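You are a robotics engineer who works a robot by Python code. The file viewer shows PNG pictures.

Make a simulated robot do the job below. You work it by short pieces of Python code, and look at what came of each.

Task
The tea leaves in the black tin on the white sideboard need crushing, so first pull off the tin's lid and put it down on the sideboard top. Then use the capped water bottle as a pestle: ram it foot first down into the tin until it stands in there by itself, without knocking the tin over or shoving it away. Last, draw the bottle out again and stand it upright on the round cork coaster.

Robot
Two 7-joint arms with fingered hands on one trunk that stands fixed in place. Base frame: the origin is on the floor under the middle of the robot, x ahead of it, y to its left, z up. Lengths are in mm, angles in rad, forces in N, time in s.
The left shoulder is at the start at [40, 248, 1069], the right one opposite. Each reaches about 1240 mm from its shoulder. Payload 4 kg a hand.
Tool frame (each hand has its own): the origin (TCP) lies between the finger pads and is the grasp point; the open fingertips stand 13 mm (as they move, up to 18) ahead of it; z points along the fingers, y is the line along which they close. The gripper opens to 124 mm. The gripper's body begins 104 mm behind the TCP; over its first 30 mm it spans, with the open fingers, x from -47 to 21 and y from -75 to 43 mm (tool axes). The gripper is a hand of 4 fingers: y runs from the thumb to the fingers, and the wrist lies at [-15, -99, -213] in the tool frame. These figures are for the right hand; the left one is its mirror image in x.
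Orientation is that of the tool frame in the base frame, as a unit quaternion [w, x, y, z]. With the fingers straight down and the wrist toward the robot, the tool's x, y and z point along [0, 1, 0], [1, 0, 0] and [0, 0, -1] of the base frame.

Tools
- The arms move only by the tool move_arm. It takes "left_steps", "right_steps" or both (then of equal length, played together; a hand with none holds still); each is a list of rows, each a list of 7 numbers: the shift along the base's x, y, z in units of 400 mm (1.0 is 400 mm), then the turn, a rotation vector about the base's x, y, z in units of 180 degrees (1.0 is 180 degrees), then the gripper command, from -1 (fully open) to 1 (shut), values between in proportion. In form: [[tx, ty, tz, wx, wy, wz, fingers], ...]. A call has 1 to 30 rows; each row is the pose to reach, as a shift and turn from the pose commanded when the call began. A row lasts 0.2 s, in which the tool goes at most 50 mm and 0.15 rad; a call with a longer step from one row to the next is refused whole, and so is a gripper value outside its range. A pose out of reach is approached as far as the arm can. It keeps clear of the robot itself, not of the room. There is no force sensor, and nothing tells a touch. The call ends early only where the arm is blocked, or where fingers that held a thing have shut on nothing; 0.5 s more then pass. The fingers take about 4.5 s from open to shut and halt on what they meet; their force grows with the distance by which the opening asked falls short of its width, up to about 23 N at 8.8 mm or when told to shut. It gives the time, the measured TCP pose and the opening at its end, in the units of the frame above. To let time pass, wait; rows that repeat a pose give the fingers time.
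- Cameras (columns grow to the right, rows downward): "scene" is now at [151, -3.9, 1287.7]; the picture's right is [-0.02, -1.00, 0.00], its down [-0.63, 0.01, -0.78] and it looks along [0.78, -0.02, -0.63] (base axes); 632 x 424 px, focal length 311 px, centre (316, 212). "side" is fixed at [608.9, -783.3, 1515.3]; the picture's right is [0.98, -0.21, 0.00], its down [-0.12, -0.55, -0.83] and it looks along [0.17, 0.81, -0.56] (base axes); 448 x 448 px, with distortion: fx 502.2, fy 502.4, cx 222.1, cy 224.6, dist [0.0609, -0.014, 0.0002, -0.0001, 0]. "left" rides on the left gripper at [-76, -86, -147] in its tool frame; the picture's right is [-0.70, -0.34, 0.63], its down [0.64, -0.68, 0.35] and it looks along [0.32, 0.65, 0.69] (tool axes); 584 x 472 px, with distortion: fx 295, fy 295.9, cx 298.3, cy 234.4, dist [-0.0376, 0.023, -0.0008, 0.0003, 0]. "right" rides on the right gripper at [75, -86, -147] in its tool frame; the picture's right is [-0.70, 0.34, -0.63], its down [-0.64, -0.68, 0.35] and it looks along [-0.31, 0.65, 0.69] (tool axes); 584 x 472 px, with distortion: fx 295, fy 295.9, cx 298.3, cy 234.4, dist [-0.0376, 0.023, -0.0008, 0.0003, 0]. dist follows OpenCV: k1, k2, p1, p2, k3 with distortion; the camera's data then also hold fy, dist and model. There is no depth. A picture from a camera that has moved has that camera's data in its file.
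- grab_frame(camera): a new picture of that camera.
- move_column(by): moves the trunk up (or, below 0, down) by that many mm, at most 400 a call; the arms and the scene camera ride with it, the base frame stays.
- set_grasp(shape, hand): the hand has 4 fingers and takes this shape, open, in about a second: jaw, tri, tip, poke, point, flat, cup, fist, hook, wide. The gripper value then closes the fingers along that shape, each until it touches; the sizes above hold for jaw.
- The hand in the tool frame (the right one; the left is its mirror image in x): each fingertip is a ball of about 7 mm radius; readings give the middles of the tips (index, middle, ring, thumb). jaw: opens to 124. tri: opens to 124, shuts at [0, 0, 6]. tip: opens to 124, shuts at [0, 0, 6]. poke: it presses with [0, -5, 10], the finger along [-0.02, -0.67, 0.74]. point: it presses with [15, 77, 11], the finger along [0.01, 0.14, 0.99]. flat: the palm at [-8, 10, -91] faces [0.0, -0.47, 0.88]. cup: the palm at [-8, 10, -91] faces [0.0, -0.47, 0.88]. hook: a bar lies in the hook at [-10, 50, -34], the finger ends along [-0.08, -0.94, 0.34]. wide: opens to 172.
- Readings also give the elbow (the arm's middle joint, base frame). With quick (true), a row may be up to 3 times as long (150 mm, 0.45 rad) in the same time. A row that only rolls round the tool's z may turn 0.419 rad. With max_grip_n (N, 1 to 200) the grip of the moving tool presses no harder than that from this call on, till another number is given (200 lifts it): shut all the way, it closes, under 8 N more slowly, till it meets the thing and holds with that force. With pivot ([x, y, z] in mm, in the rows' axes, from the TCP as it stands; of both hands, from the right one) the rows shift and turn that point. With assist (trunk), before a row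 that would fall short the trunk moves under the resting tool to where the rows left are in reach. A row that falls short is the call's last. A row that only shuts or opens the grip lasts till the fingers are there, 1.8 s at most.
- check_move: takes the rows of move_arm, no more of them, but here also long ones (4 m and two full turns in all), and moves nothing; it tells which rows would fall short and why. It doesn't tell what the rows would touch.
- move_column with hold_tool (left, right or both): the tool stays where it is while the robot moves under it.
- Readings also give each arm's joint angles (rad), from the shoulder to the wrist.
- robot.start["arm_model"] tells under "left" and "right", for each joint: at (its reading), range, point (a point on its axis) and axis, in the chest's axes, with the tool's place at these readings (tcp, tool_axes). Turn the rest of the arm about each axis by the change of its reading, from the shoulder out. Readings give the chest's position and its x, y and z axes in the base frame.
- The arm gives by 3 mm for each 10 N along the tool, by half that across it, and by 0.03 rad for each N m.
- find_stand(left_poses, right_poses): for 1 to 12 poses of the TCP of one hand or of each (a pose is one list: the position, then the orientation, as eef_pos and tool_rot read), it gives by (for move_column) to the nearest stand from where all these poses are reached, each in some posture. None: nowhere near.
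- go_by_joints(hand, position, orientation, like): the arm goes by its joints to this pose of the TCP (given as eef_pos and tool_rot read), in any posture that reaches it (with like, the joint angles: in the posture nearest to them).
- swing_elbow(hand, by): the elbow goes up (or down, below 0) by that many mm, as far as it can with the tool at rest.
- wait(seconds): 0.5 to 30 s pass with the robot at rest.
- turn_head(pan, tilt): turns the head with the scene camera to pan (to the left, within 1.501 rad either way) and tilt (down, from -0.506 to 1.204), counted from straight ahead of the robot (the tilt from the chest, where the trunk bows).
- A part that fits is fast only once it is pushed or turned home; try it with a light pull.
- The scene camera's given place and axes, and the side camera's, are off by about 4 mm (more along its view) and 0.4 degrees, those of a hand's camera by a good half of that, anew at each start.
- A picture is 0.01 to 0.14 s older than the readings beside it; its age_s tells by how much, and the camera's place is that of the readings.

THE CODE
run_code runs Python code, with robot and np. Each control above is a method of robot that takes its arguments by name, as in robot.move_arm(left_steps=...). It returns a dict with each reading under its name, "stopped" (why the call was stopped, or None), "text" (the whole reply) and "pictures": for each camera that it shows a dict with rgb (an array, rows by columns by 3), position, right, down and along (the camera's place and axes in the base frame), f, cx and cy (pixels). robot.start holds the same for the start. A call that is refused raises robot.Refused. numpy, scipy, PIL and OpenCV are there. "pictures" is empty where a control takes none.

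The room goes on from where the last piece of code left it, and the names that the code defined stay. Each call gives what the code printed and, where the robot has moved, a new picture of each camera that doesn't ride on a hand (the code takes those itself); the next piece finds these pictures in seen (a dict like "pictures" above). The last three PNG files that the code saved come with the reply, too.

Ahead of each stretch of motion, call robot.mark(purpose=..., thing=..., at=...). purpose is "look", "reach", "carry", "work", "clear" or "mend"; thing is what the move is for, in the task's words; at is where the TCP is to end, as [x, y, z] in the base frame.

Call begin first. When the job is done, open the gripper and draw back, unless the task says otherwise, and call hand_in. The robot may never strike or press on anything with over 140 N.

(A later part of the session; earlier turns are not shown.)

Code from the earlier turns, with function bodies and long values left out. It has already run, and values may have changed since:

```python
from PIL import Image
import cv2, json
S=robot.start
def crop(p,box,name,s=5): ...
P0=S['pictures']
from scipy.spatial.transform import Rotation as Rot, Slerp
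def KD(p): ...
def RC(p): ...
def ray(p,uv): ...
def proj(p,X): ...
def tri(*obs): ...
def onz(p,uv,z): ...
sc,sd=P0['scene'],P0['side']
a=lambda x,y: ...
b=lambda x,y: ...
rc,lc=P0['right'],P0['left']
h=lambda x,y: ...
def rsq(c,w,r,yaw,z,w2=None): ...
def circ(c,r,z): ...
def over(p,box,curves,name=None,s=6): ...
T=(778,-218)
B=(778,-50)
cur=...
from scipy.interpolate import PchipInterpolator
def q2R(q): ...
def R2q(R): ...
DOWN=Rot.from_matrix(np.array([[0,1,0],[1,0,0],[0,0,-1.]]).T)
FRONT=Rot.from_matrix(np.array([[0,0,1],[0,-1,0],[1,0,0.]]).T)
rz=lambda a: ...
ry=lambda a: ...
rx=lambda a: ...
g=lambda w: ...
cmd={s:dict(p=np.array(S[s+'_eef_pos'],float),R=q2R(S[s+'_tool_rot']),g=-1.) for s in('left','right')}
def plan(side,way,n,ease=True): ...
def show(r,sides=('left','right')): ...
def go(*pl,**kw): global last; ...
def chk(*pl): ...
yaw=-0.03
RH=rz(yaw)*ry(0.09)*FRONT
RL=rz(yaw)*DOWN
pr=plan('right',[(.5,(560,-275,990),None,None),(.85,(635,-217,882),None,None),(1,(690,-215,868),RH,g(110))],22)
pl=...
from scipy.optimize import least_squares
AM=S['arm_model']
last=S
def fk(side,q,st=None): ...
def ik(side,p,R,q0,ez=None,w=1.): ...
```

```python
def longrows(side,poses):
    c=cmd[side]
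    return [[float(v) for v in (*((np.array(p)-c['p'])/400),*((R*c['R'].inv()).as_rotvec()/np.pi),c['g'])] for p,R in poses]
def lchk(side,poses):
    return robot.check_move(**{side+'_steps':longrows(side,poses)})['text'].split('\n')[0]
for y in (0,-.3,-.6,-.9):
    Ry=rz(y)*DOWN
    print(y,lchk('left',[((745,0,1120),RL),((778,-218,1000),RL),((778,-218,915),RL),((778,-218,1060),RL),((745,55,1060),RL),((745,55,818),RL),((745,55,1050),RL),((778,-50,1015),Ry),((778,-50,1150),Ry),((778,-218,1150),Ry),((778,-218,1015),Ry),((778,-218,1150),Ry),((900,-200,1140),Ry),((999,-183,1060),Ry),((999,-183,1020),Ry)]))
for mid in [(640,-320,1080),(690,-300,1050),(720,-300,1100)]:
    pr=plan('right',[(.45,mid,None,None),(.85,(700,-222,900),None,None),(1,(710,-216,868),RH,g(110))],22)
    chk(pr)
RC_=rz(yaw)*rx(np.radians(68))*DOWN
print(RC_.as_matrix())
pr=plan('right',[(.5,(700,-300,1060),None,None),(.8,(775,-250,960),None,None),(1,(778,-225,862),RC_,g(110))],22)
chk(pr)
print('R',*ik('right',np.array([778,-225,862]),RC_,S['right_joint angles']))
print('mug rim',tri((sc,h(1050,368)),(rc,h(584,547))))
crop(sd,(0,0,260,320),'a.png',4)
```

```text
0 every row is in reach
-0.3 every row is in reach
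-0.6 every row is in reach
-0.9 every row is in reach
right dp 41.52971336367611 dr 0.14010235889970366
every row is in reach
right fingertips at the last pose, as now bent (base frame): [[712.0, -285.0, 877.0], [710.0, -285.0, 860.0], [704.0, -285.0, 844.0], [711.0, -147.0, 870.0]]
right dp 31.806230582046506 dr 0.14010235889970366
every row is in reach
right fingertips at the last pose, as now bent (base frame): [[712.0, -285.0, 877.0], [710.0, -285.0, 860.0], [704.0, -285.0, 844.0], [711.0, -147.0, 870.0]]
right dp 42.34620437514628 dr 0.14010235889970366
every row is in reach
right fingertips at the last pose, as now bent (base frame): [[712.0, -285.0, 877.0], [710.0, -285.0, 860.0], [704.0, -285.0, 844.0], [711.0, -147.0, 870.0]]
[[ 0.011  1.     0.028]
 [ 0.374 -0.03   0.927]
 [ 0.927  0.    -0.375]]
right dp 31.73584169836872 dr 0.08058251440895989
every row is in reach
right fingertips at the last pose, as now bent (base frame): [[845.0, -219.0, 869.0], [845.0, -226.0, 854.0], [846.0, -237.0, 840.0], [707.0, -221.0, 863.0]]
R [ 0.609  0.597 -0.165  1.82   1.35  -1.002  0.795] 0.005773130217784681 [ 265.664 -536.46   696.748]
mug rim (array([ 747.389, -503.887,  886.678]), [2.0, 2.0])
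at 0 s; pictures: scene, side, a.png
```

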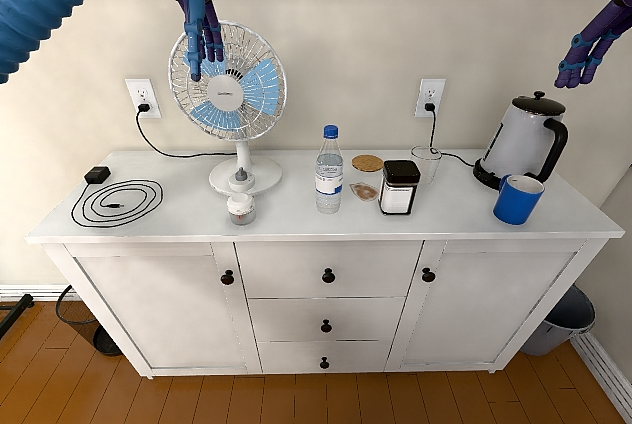

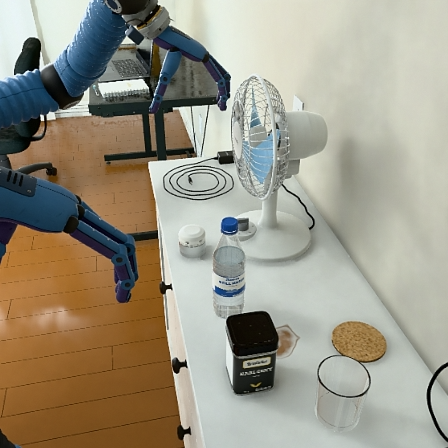

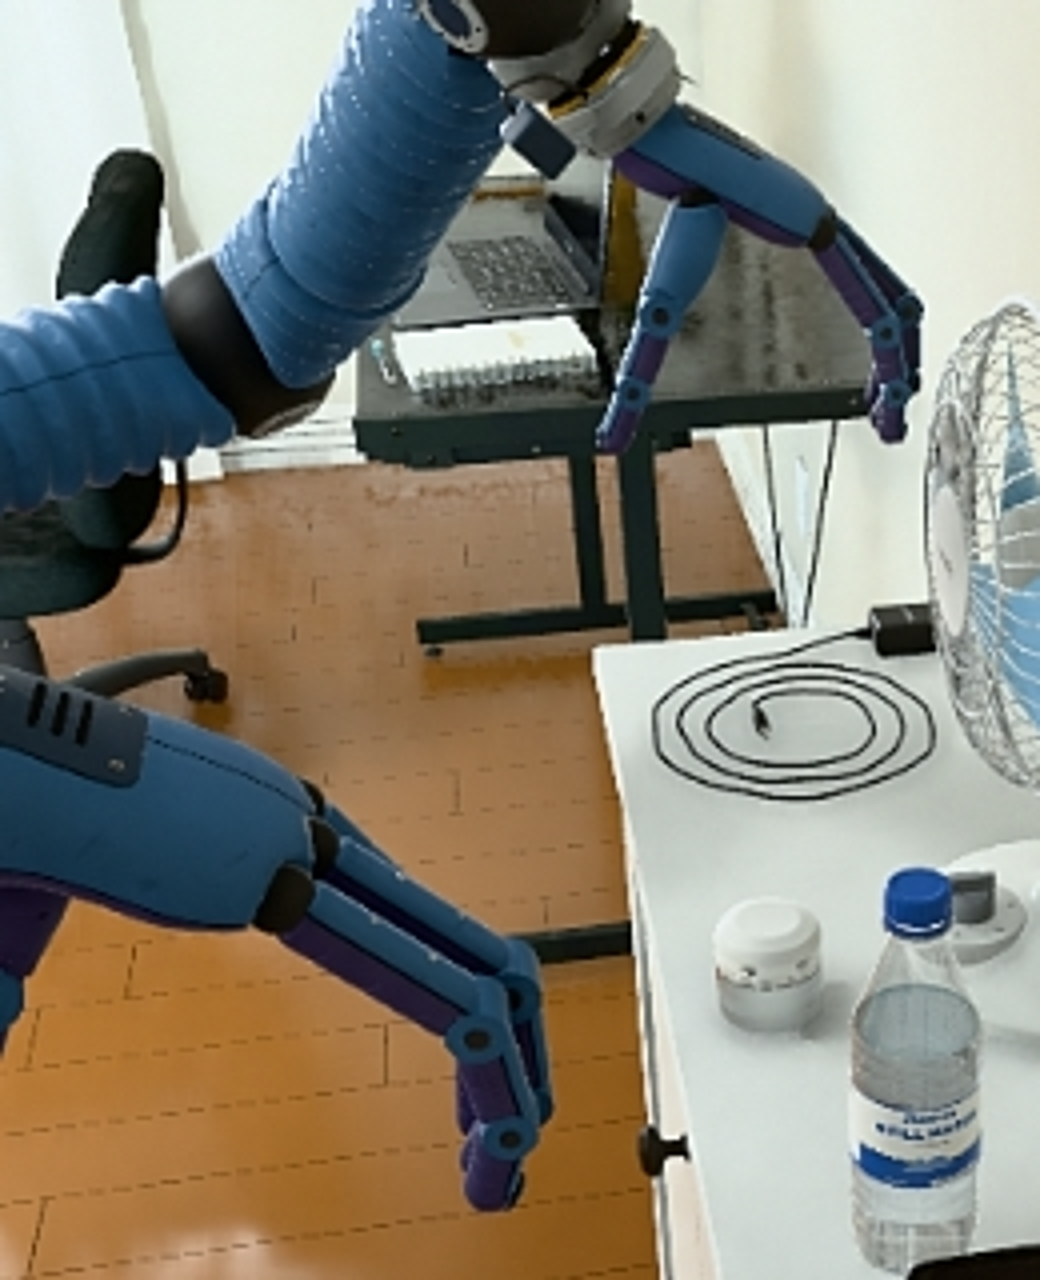

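```python
pr=plan('right',[(.45,(640,-310,1060),None,None),(.85,(690,-222,895),None,None),(1,(712,-216,867),RH,g(110))],22)
pl=plan('left',[(.35,(745,20,1130),None,None),(.65,(762,-140,1085),None,None),(.85,(776,-205,1025),None,None),(1,(778,-218,975),RL,g(100))],22)
ext=longrows('right',[((740,-217,863),RH),((772,-218,860),RH)]); extl=longrows('left',[((778,-218,945),RL),((778,-218,915),RL)])
t=robot.check_move(right_steps=pr['rows']+ext,left_steps=pl['rows']+extl)['text'];print(t)
def snap(*n): return [robot.grab_frame(camera=c)['pictures'][c] for c in n]
if t.startswith('every row'):
    robot.mark(purpose='reach',thing='black tin (right hand, to hold it) and its lid (left hand)',at=[778,-218,915])
    go(pr,pl)
    L1,R1=snap('left','right'); st1=last
    crop(L1,(0,0,584,472),'a.png',2);crop(R1,(0,0,584,472),'b.png',2)
```

```text
every row is in reach
left fingertips at the last pose, as now bent (base frame): [[845.0, -227.0, 911.0], [845.0, -210.0, 911.0], [847.0, -193.0, 916.0], [707.0, -215.0, 915.0]]
right fingertips at the last pose, as now bent (base frame): [[774.0, -287.0, 869.0], [772.0, -287.0, 852.0], [766.0, -287.0, 836.0], [773.0, -149.0, 862.0]]
t 5.7 stopped None
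left [ 776.6 -217.5  977.1] cmd [ 778. -218.  975.] rot err [0.001 0.004 0.005] w 100.6
   tips [[-8.3, 57.0, 5.1], [8.6, 57.2, 5.4], [24.5, 58.4, 0.3], [0.4, -58.2, 4.6]] 
   q [1.735, 0.089, -1.346, 1.496, 0.939, -1.641, 1.288] elbow [559.0, 260.5, 1087.1]
right [ 709.9 -215.2  868.4] cmd [ 712. -216.  867.] rot err [-0.001  0.003 -0.001] w 109.2
   tips [[7.4, 62.2, 4.5], [-8.7, 62.8, 5.2], [-24.9, 63.4, 0.0], [0.1, -63.4, 2.5]] 
   q [0.653, 0.543, -0.81, 2.217, -0.778, -1.817, 2.613] elbow [284.5, -493.4, 679.8]
at 6 s; pictures: scene, side, a.png, b.png
```

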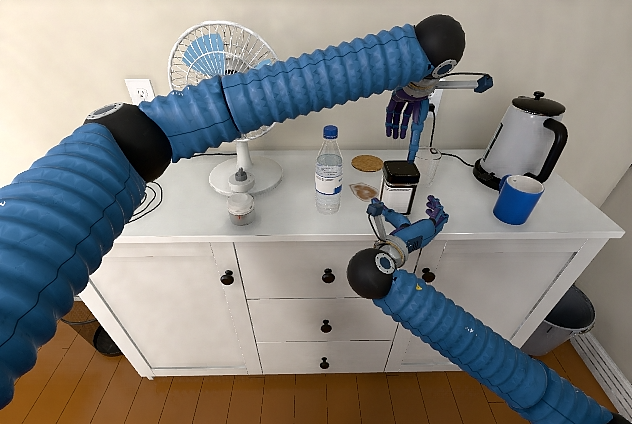

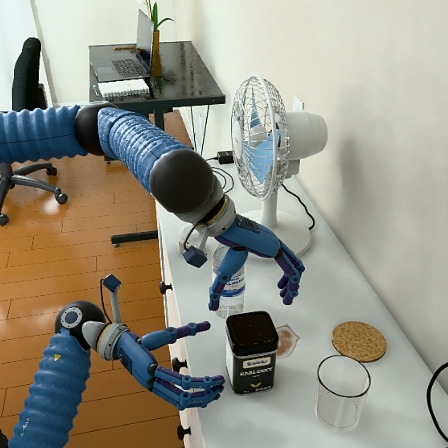

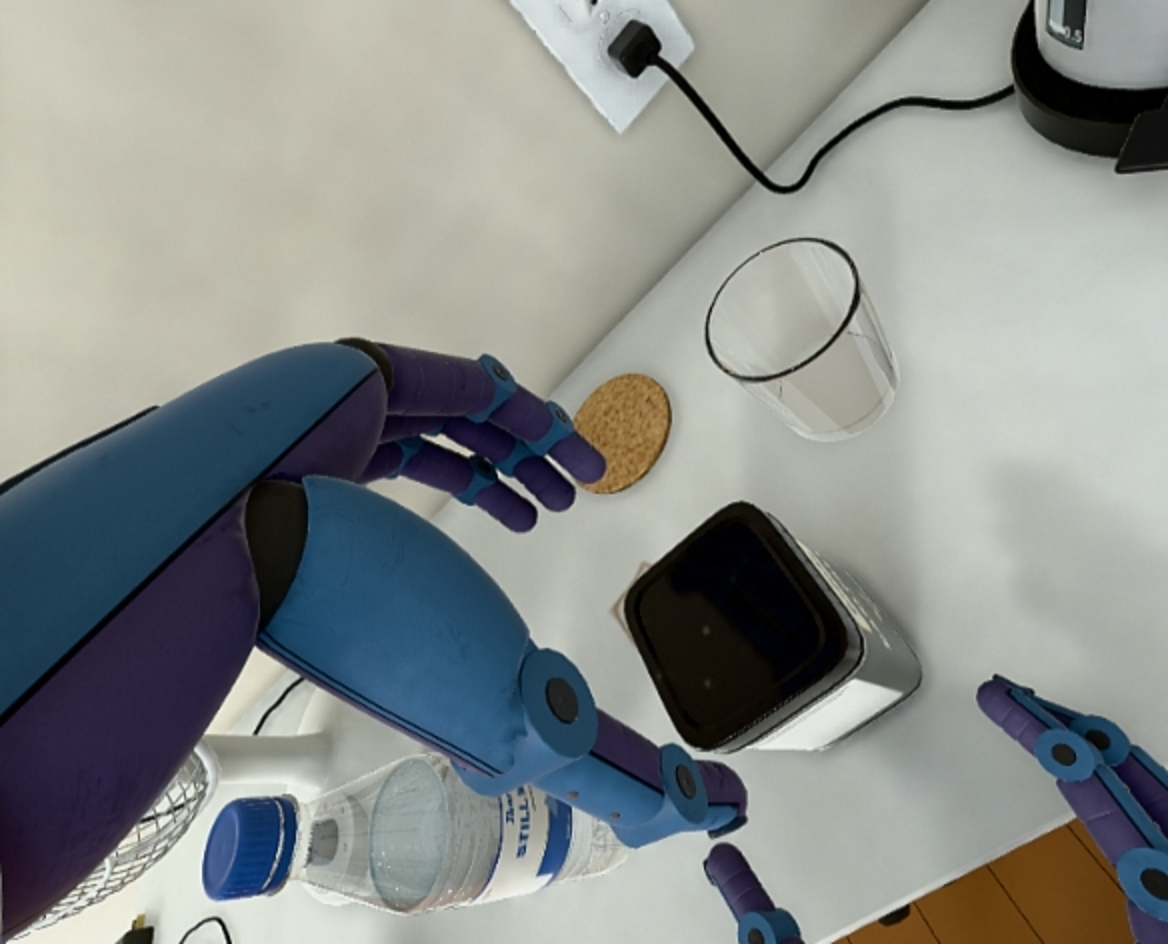

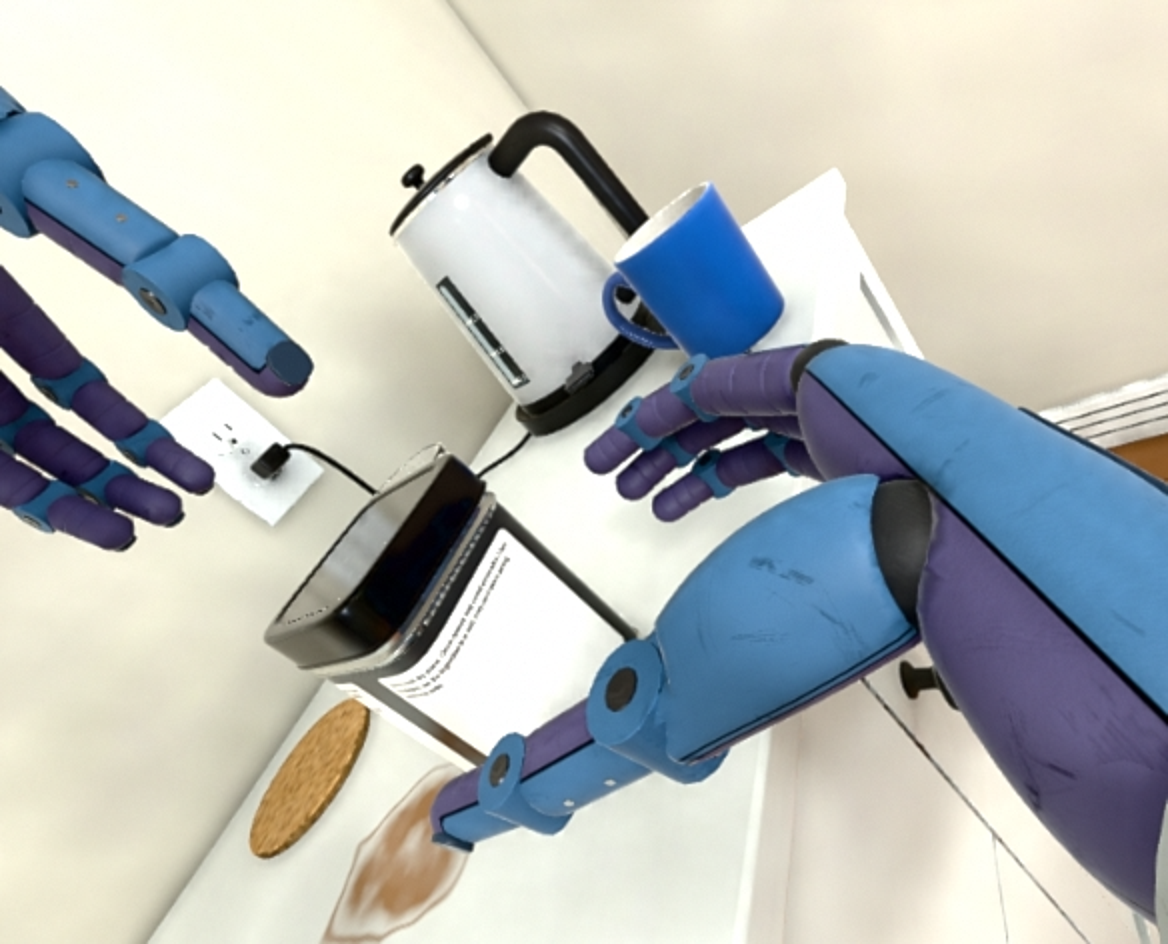

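```python
def tips(side,st=None):
    st=st or last
    return q2R(st[side+'_tool_rot']).apply(np.array(st[side+'_fingertips']))+np.array(st[side+'_eef_pos'])
T=(778,-218)
cur=[rsq(T,75,14,-.03,915),rsq(T,75,14,-.03,897),rsq(T,73,13,-.03,802),circ(B,15,1016),circ(B,32,930),circ(B,32,870),circ((998,-183),49,806)]+[t[None] for t in tips('left')]+[t[None] for t in tips('right')]
over(L1,(270,170,540,460),cur,'a.png',4);over(R1,(40,160,360,440),cur,'b.png',4);over(L1,(80,350,340,472),cur,'c.png',4)
print(L1['position'],R1['position'],last['chest position'])
```

```text
[ 690.  -289.9 1123.4] [ 575.  -125.8  957.7] [5.3, -1.7, 1073.7]
at 6 s; pictures: a.png, b.png, c.png
```

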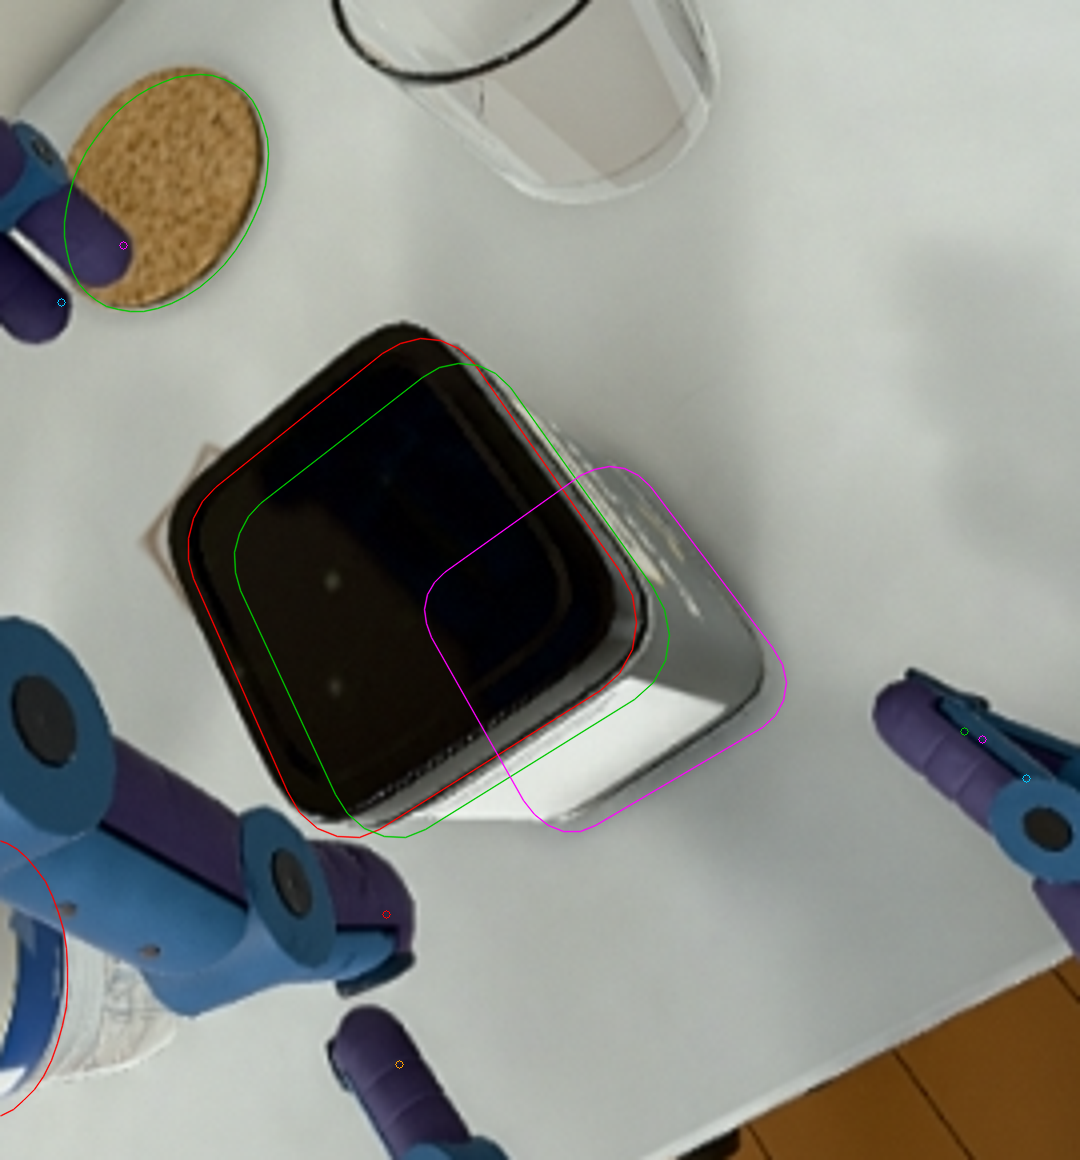

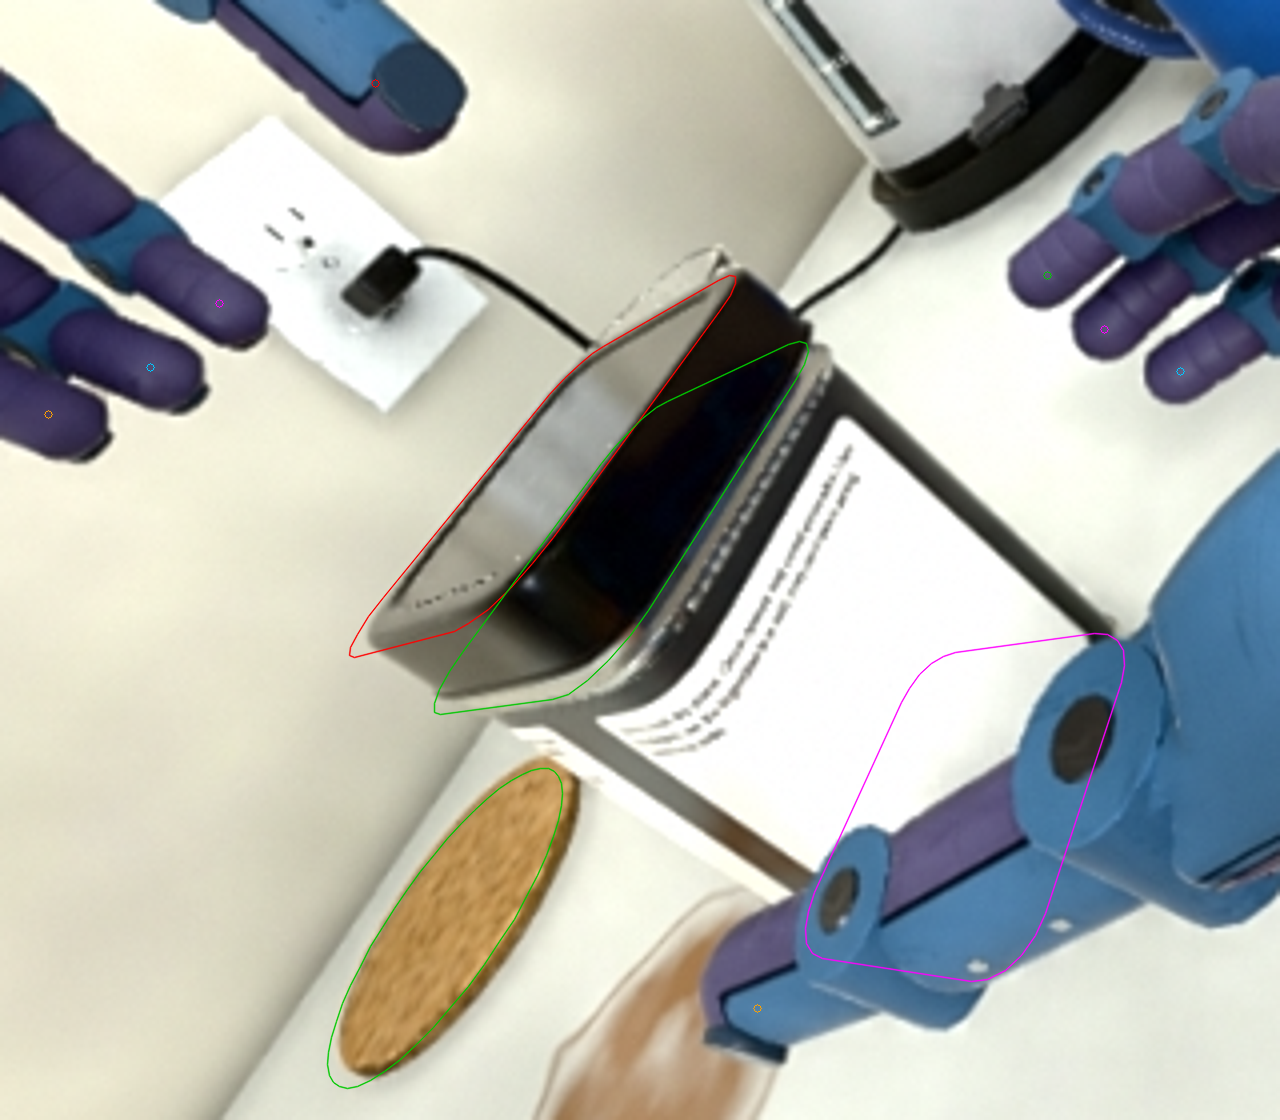

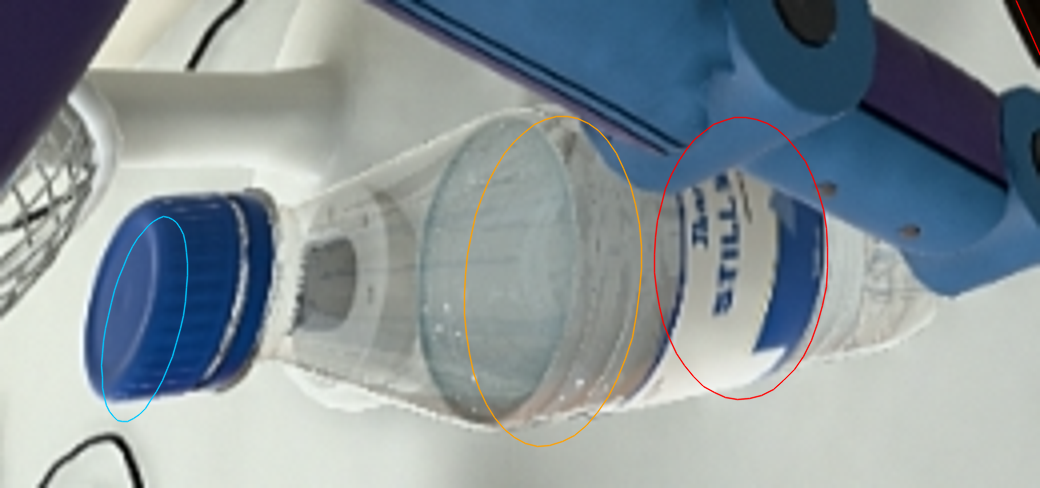

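```python
S1=dict(seen)
cur=[rsq(T,75,14,-.03,915),rsq(T,75,14,-.03,897)]+[t[None] for t in tips('left')]+[t[None] for t in tips('right')]
over(S1['scene'],(360,100,460,240),cur,'a.png',8);over(S1['side'],(170,260,320,420),cur,'b.png',7)
for s in('left','right'): print(s,fk(s,last[s+'_joint angles'])[0],last[s+'_eef_pos'],fk(s,S[s+'_joint angles'],S)[0],S[s+'_eef_pos'])
print(tips('left'),tips('right'))
print(L1['age_s'],R1['age_s'])
```

```text
left [ 770.112 -215.028  982.836] [776.6, -217.5, 977.1] [ 738.115  177.557 1154.789] [745.0, 176.8, 1150.0]
right [ 704.883 -214.142  875.072] [709.9, -215.2, 868.4] [ 513.953 -360.529 1172.096] [521.1, -359.9, 1167.9]
[[ 833.348 -227.241  971.746]
 [ 833.977 -210.351  971.468]
 [ 835.603 -194.494  976.585]
 [ 718.41  -215.612  972.749]] [[ 713.135 -277.521  875.438]
 [ 712.311 -278.119  859.344]
 [ 705.607 -278.533  843.701]
 [ 714.368 -151.909  868.174]]
0.033 0.022
at 6 s; pictures: a.png, b.png
```

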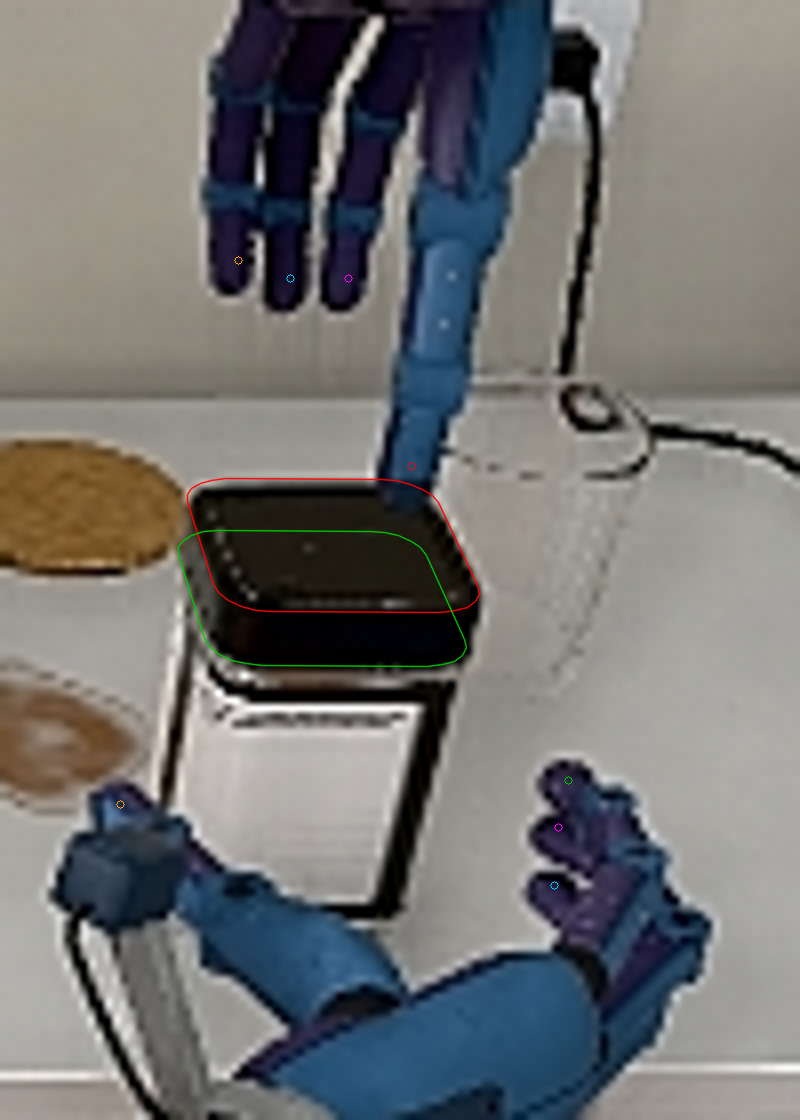

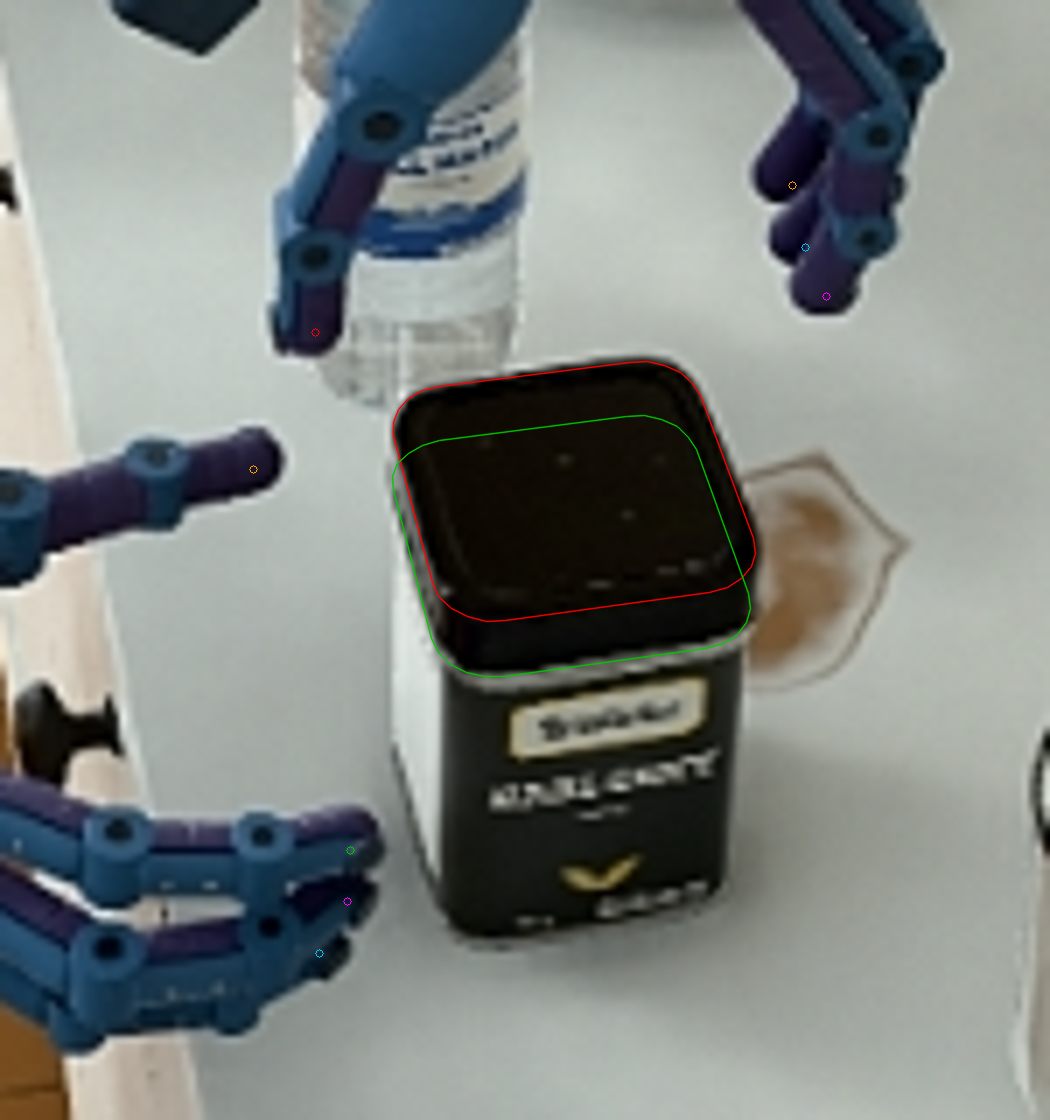

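```python
robot.mark(purpose='reach',thing='black tin (right hand, to hold it) and its lid (left hand)',at=[780,-222,910])
pr=plan('right',[(1,(774,-220.8,860),RH,g(86))],6)
pl=plan('left',[(1,(780.5,-222,909.5),RL,g(86))],6)
def addgrip(p,gs):
    for gg in gs:
        p['rows'].append(p['rows'][-1][:6]+[float(gg)]); p['end']['g']=float(gg)
    return p
go(addgrip(pr,[1,1]),addgrip(pl,[1,1]))
L2,R2=snap('left','right'); st2=last
crop(L2,(0,0,584,472),'a.png',2);crop(R2,(0,0,584,472),'b.png',2)
```

```text
t 8.8 stopped None
left [ 778.4 -220.4  910.5] cmd [ 780.5 -222.   909.5] rot err [0.001 0.001 0.002] w 83.8
   tips [[-8.1, 47.1, 3.9], [8.8, 46.1, 5.4], [25.2, 42.1, -0.2], [-0.3, -48.3, 6.5]] 
   q [1.674, 0.093, -1.395, 1.508, 0.881, -1.588, 1.316] elbow [560.7, 262.2, 1052.3]
right [ 771.2 -221.5  862.3] cmd [ 774.  -220.8  860. ] rot err [-0.006  0.002 -0.002] w 85.1
   tips [[8.5, 46.5, 5.2], [-9.1, 47.2, 4.2], [-24.7, 48.9, 0.2], [0.0, -46.1, 5.8]] 
   q [0.592, 0.398, -0.634, 2.082, -0.836, -1.614, 2.527] elbow [276.1, -429.1, 641.4]
at 9 s; pictures: scene, side, a.png, b.png
```

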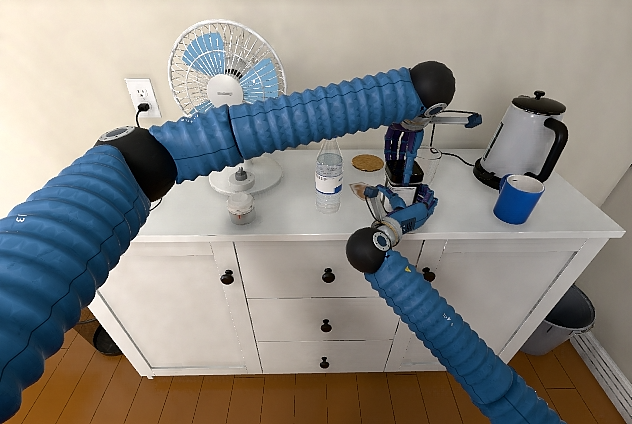

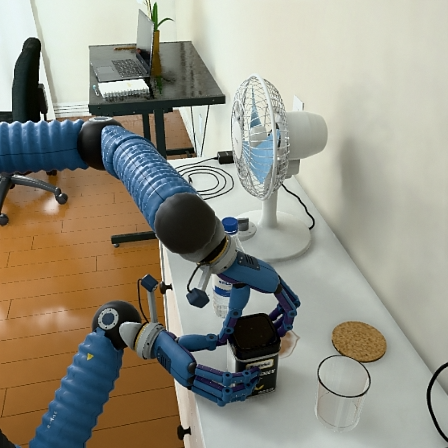

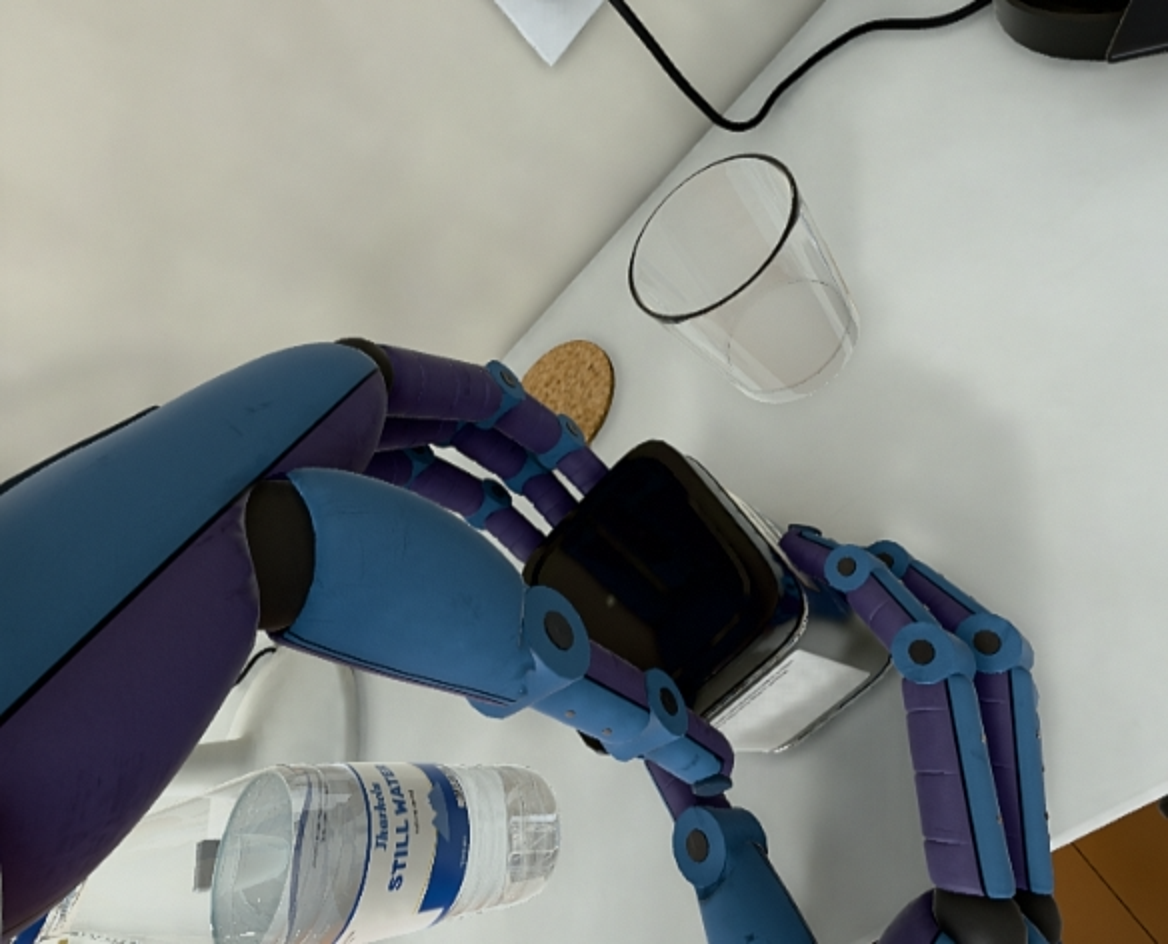

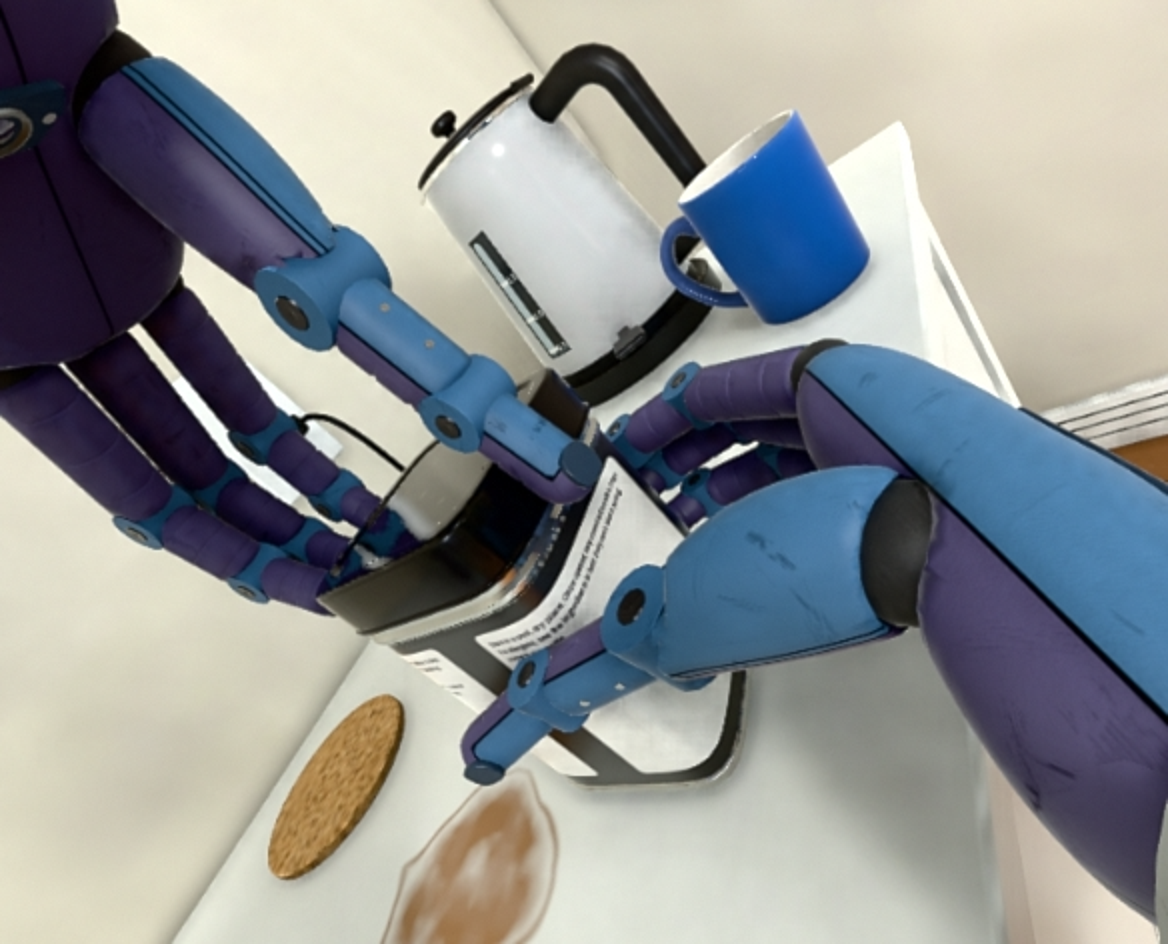

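```python
print(st2['text'])
r=robot.grab_frame(camera='left'); print(r['text']); L2b=r['pictures']['left']; R2b,=snap('right')
crop(L2b,(230,190,480,440),'a.png',4);crop(R2b,(140,160,400,420),'b.png',4);crop(seen['side'],(190,280,320,420),'c.png',7)
```

```text
t: 8.8
left_eef_pos: [778.4, -220.4, 910.5]
left_tool_rot: [-0.001, 0.717, 0.697, 0.0]
left_grip_width: 83.8
left_shape: jaw
left_fingertips: [[-8.1, 47.1, 3.9], [8.8, 46.1, 5.4], [25.2, 42.1, -0.2], [-0.3, -48.3, 6.5]]
left_joint angles: [1.674, 0.093, -1.395, 1.508, 0.881, -1.588, 1.316]
left_elbow: [560.7, 262.2, 1052.3]
right_eef_pos: [771.2, -221.5, 862.3]
right_tool_rot: [0.013, 0.739, -0.01, 0.674]
right_grip_width: 85.1
right_shape: jaw
right_fingertips: [[8.5, 46.5, 5.2], [-9.1, 47.2, 4.2], [-24.7, 48.9, 0.2], [0.0, -46.1, 5.8]]
right_joint angles: [0.592, 0.398, -0.634, 2.082, -0.836, -1.614, 2.527]
right_elbow: [276.1, -429.1, 641.4]
left joints allow a turn about the tool's z of: [3.491, -2.094]
right joints allow a turn about the tool's z of: [1.222, -6.283]
trunk travel left (down, up): [-232.0, 246.0]
chest position: [6.3, -0.9, 1071.6]
chest axes: [[0.9886, 0.0002, -0.1508], [0.0, 1.0, 0.0017], [0.1508, -0.0016, 0.9886]]
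head pan, tilt: [-0.024, 0.527]
taken
at 9 s; pictures: a.png, b.png, c.png
```

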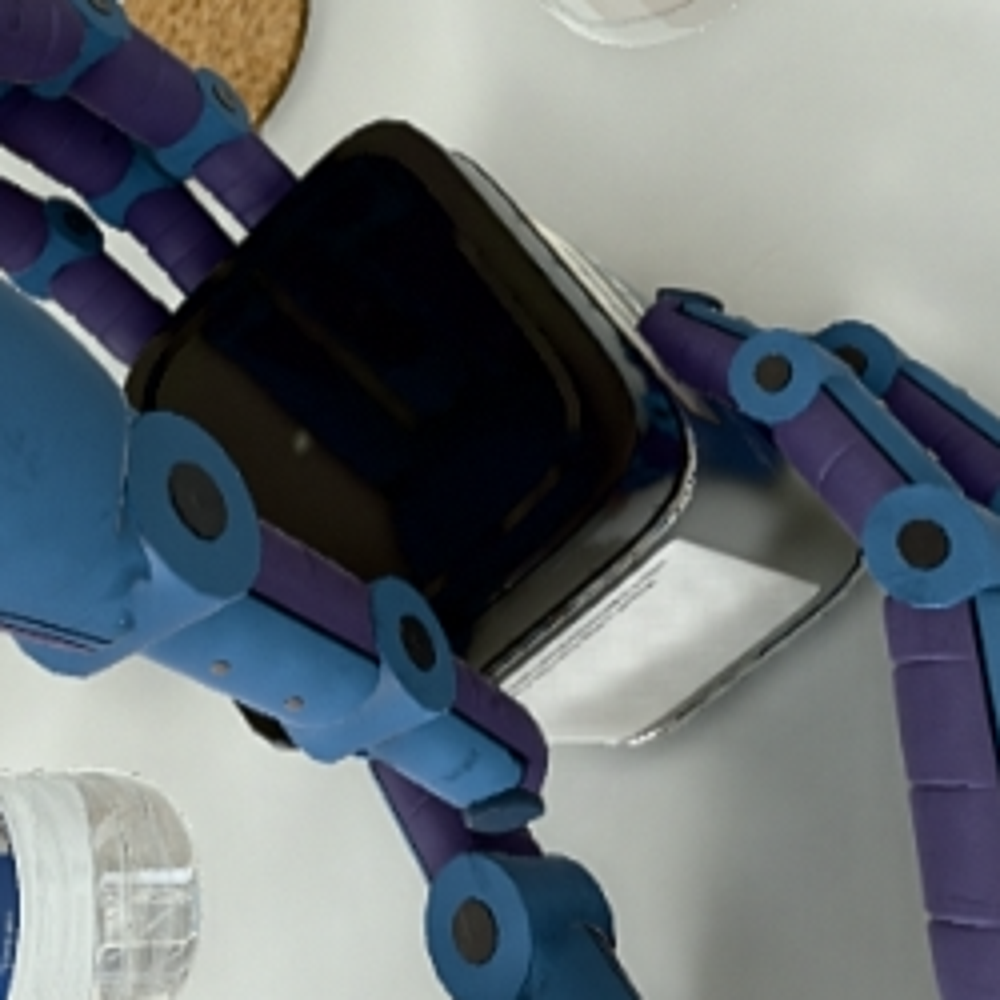

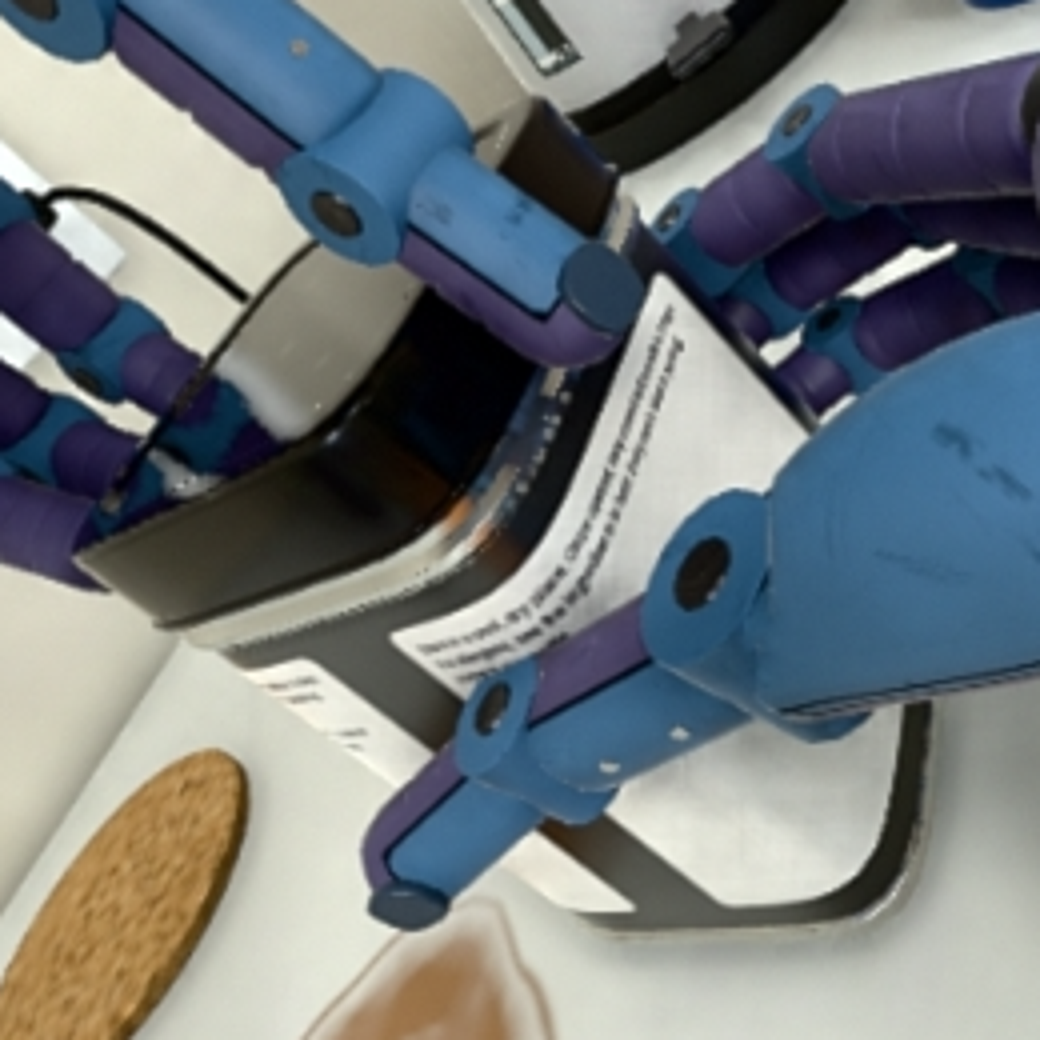

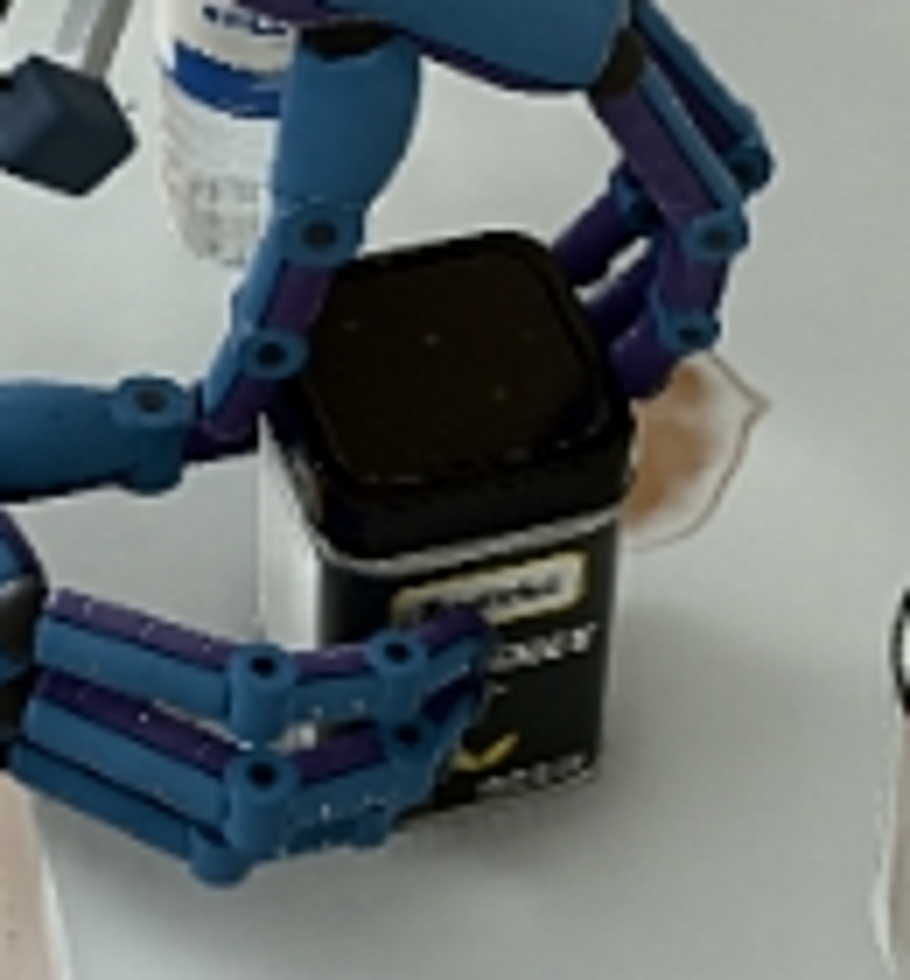

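```python
S2=dict(seen)
cur=[rsq(T,75,14,-.03,915),rsq(T,75,14,-.03,897),rsq(T,73,13,-.03,802)]+[t[None] for t in tips('left')]+[t[None] for t in tips('right')]
over(S2['side'],(170,260,320,420),cur,'a.png',7);over(L2b,(230,190,480,440),cur,'b.png',4);over(R2b,(140,160,400,420),cur,'c.png',4)
```

```text
at 9 s; pictures: a.png, b.png, c.png
```

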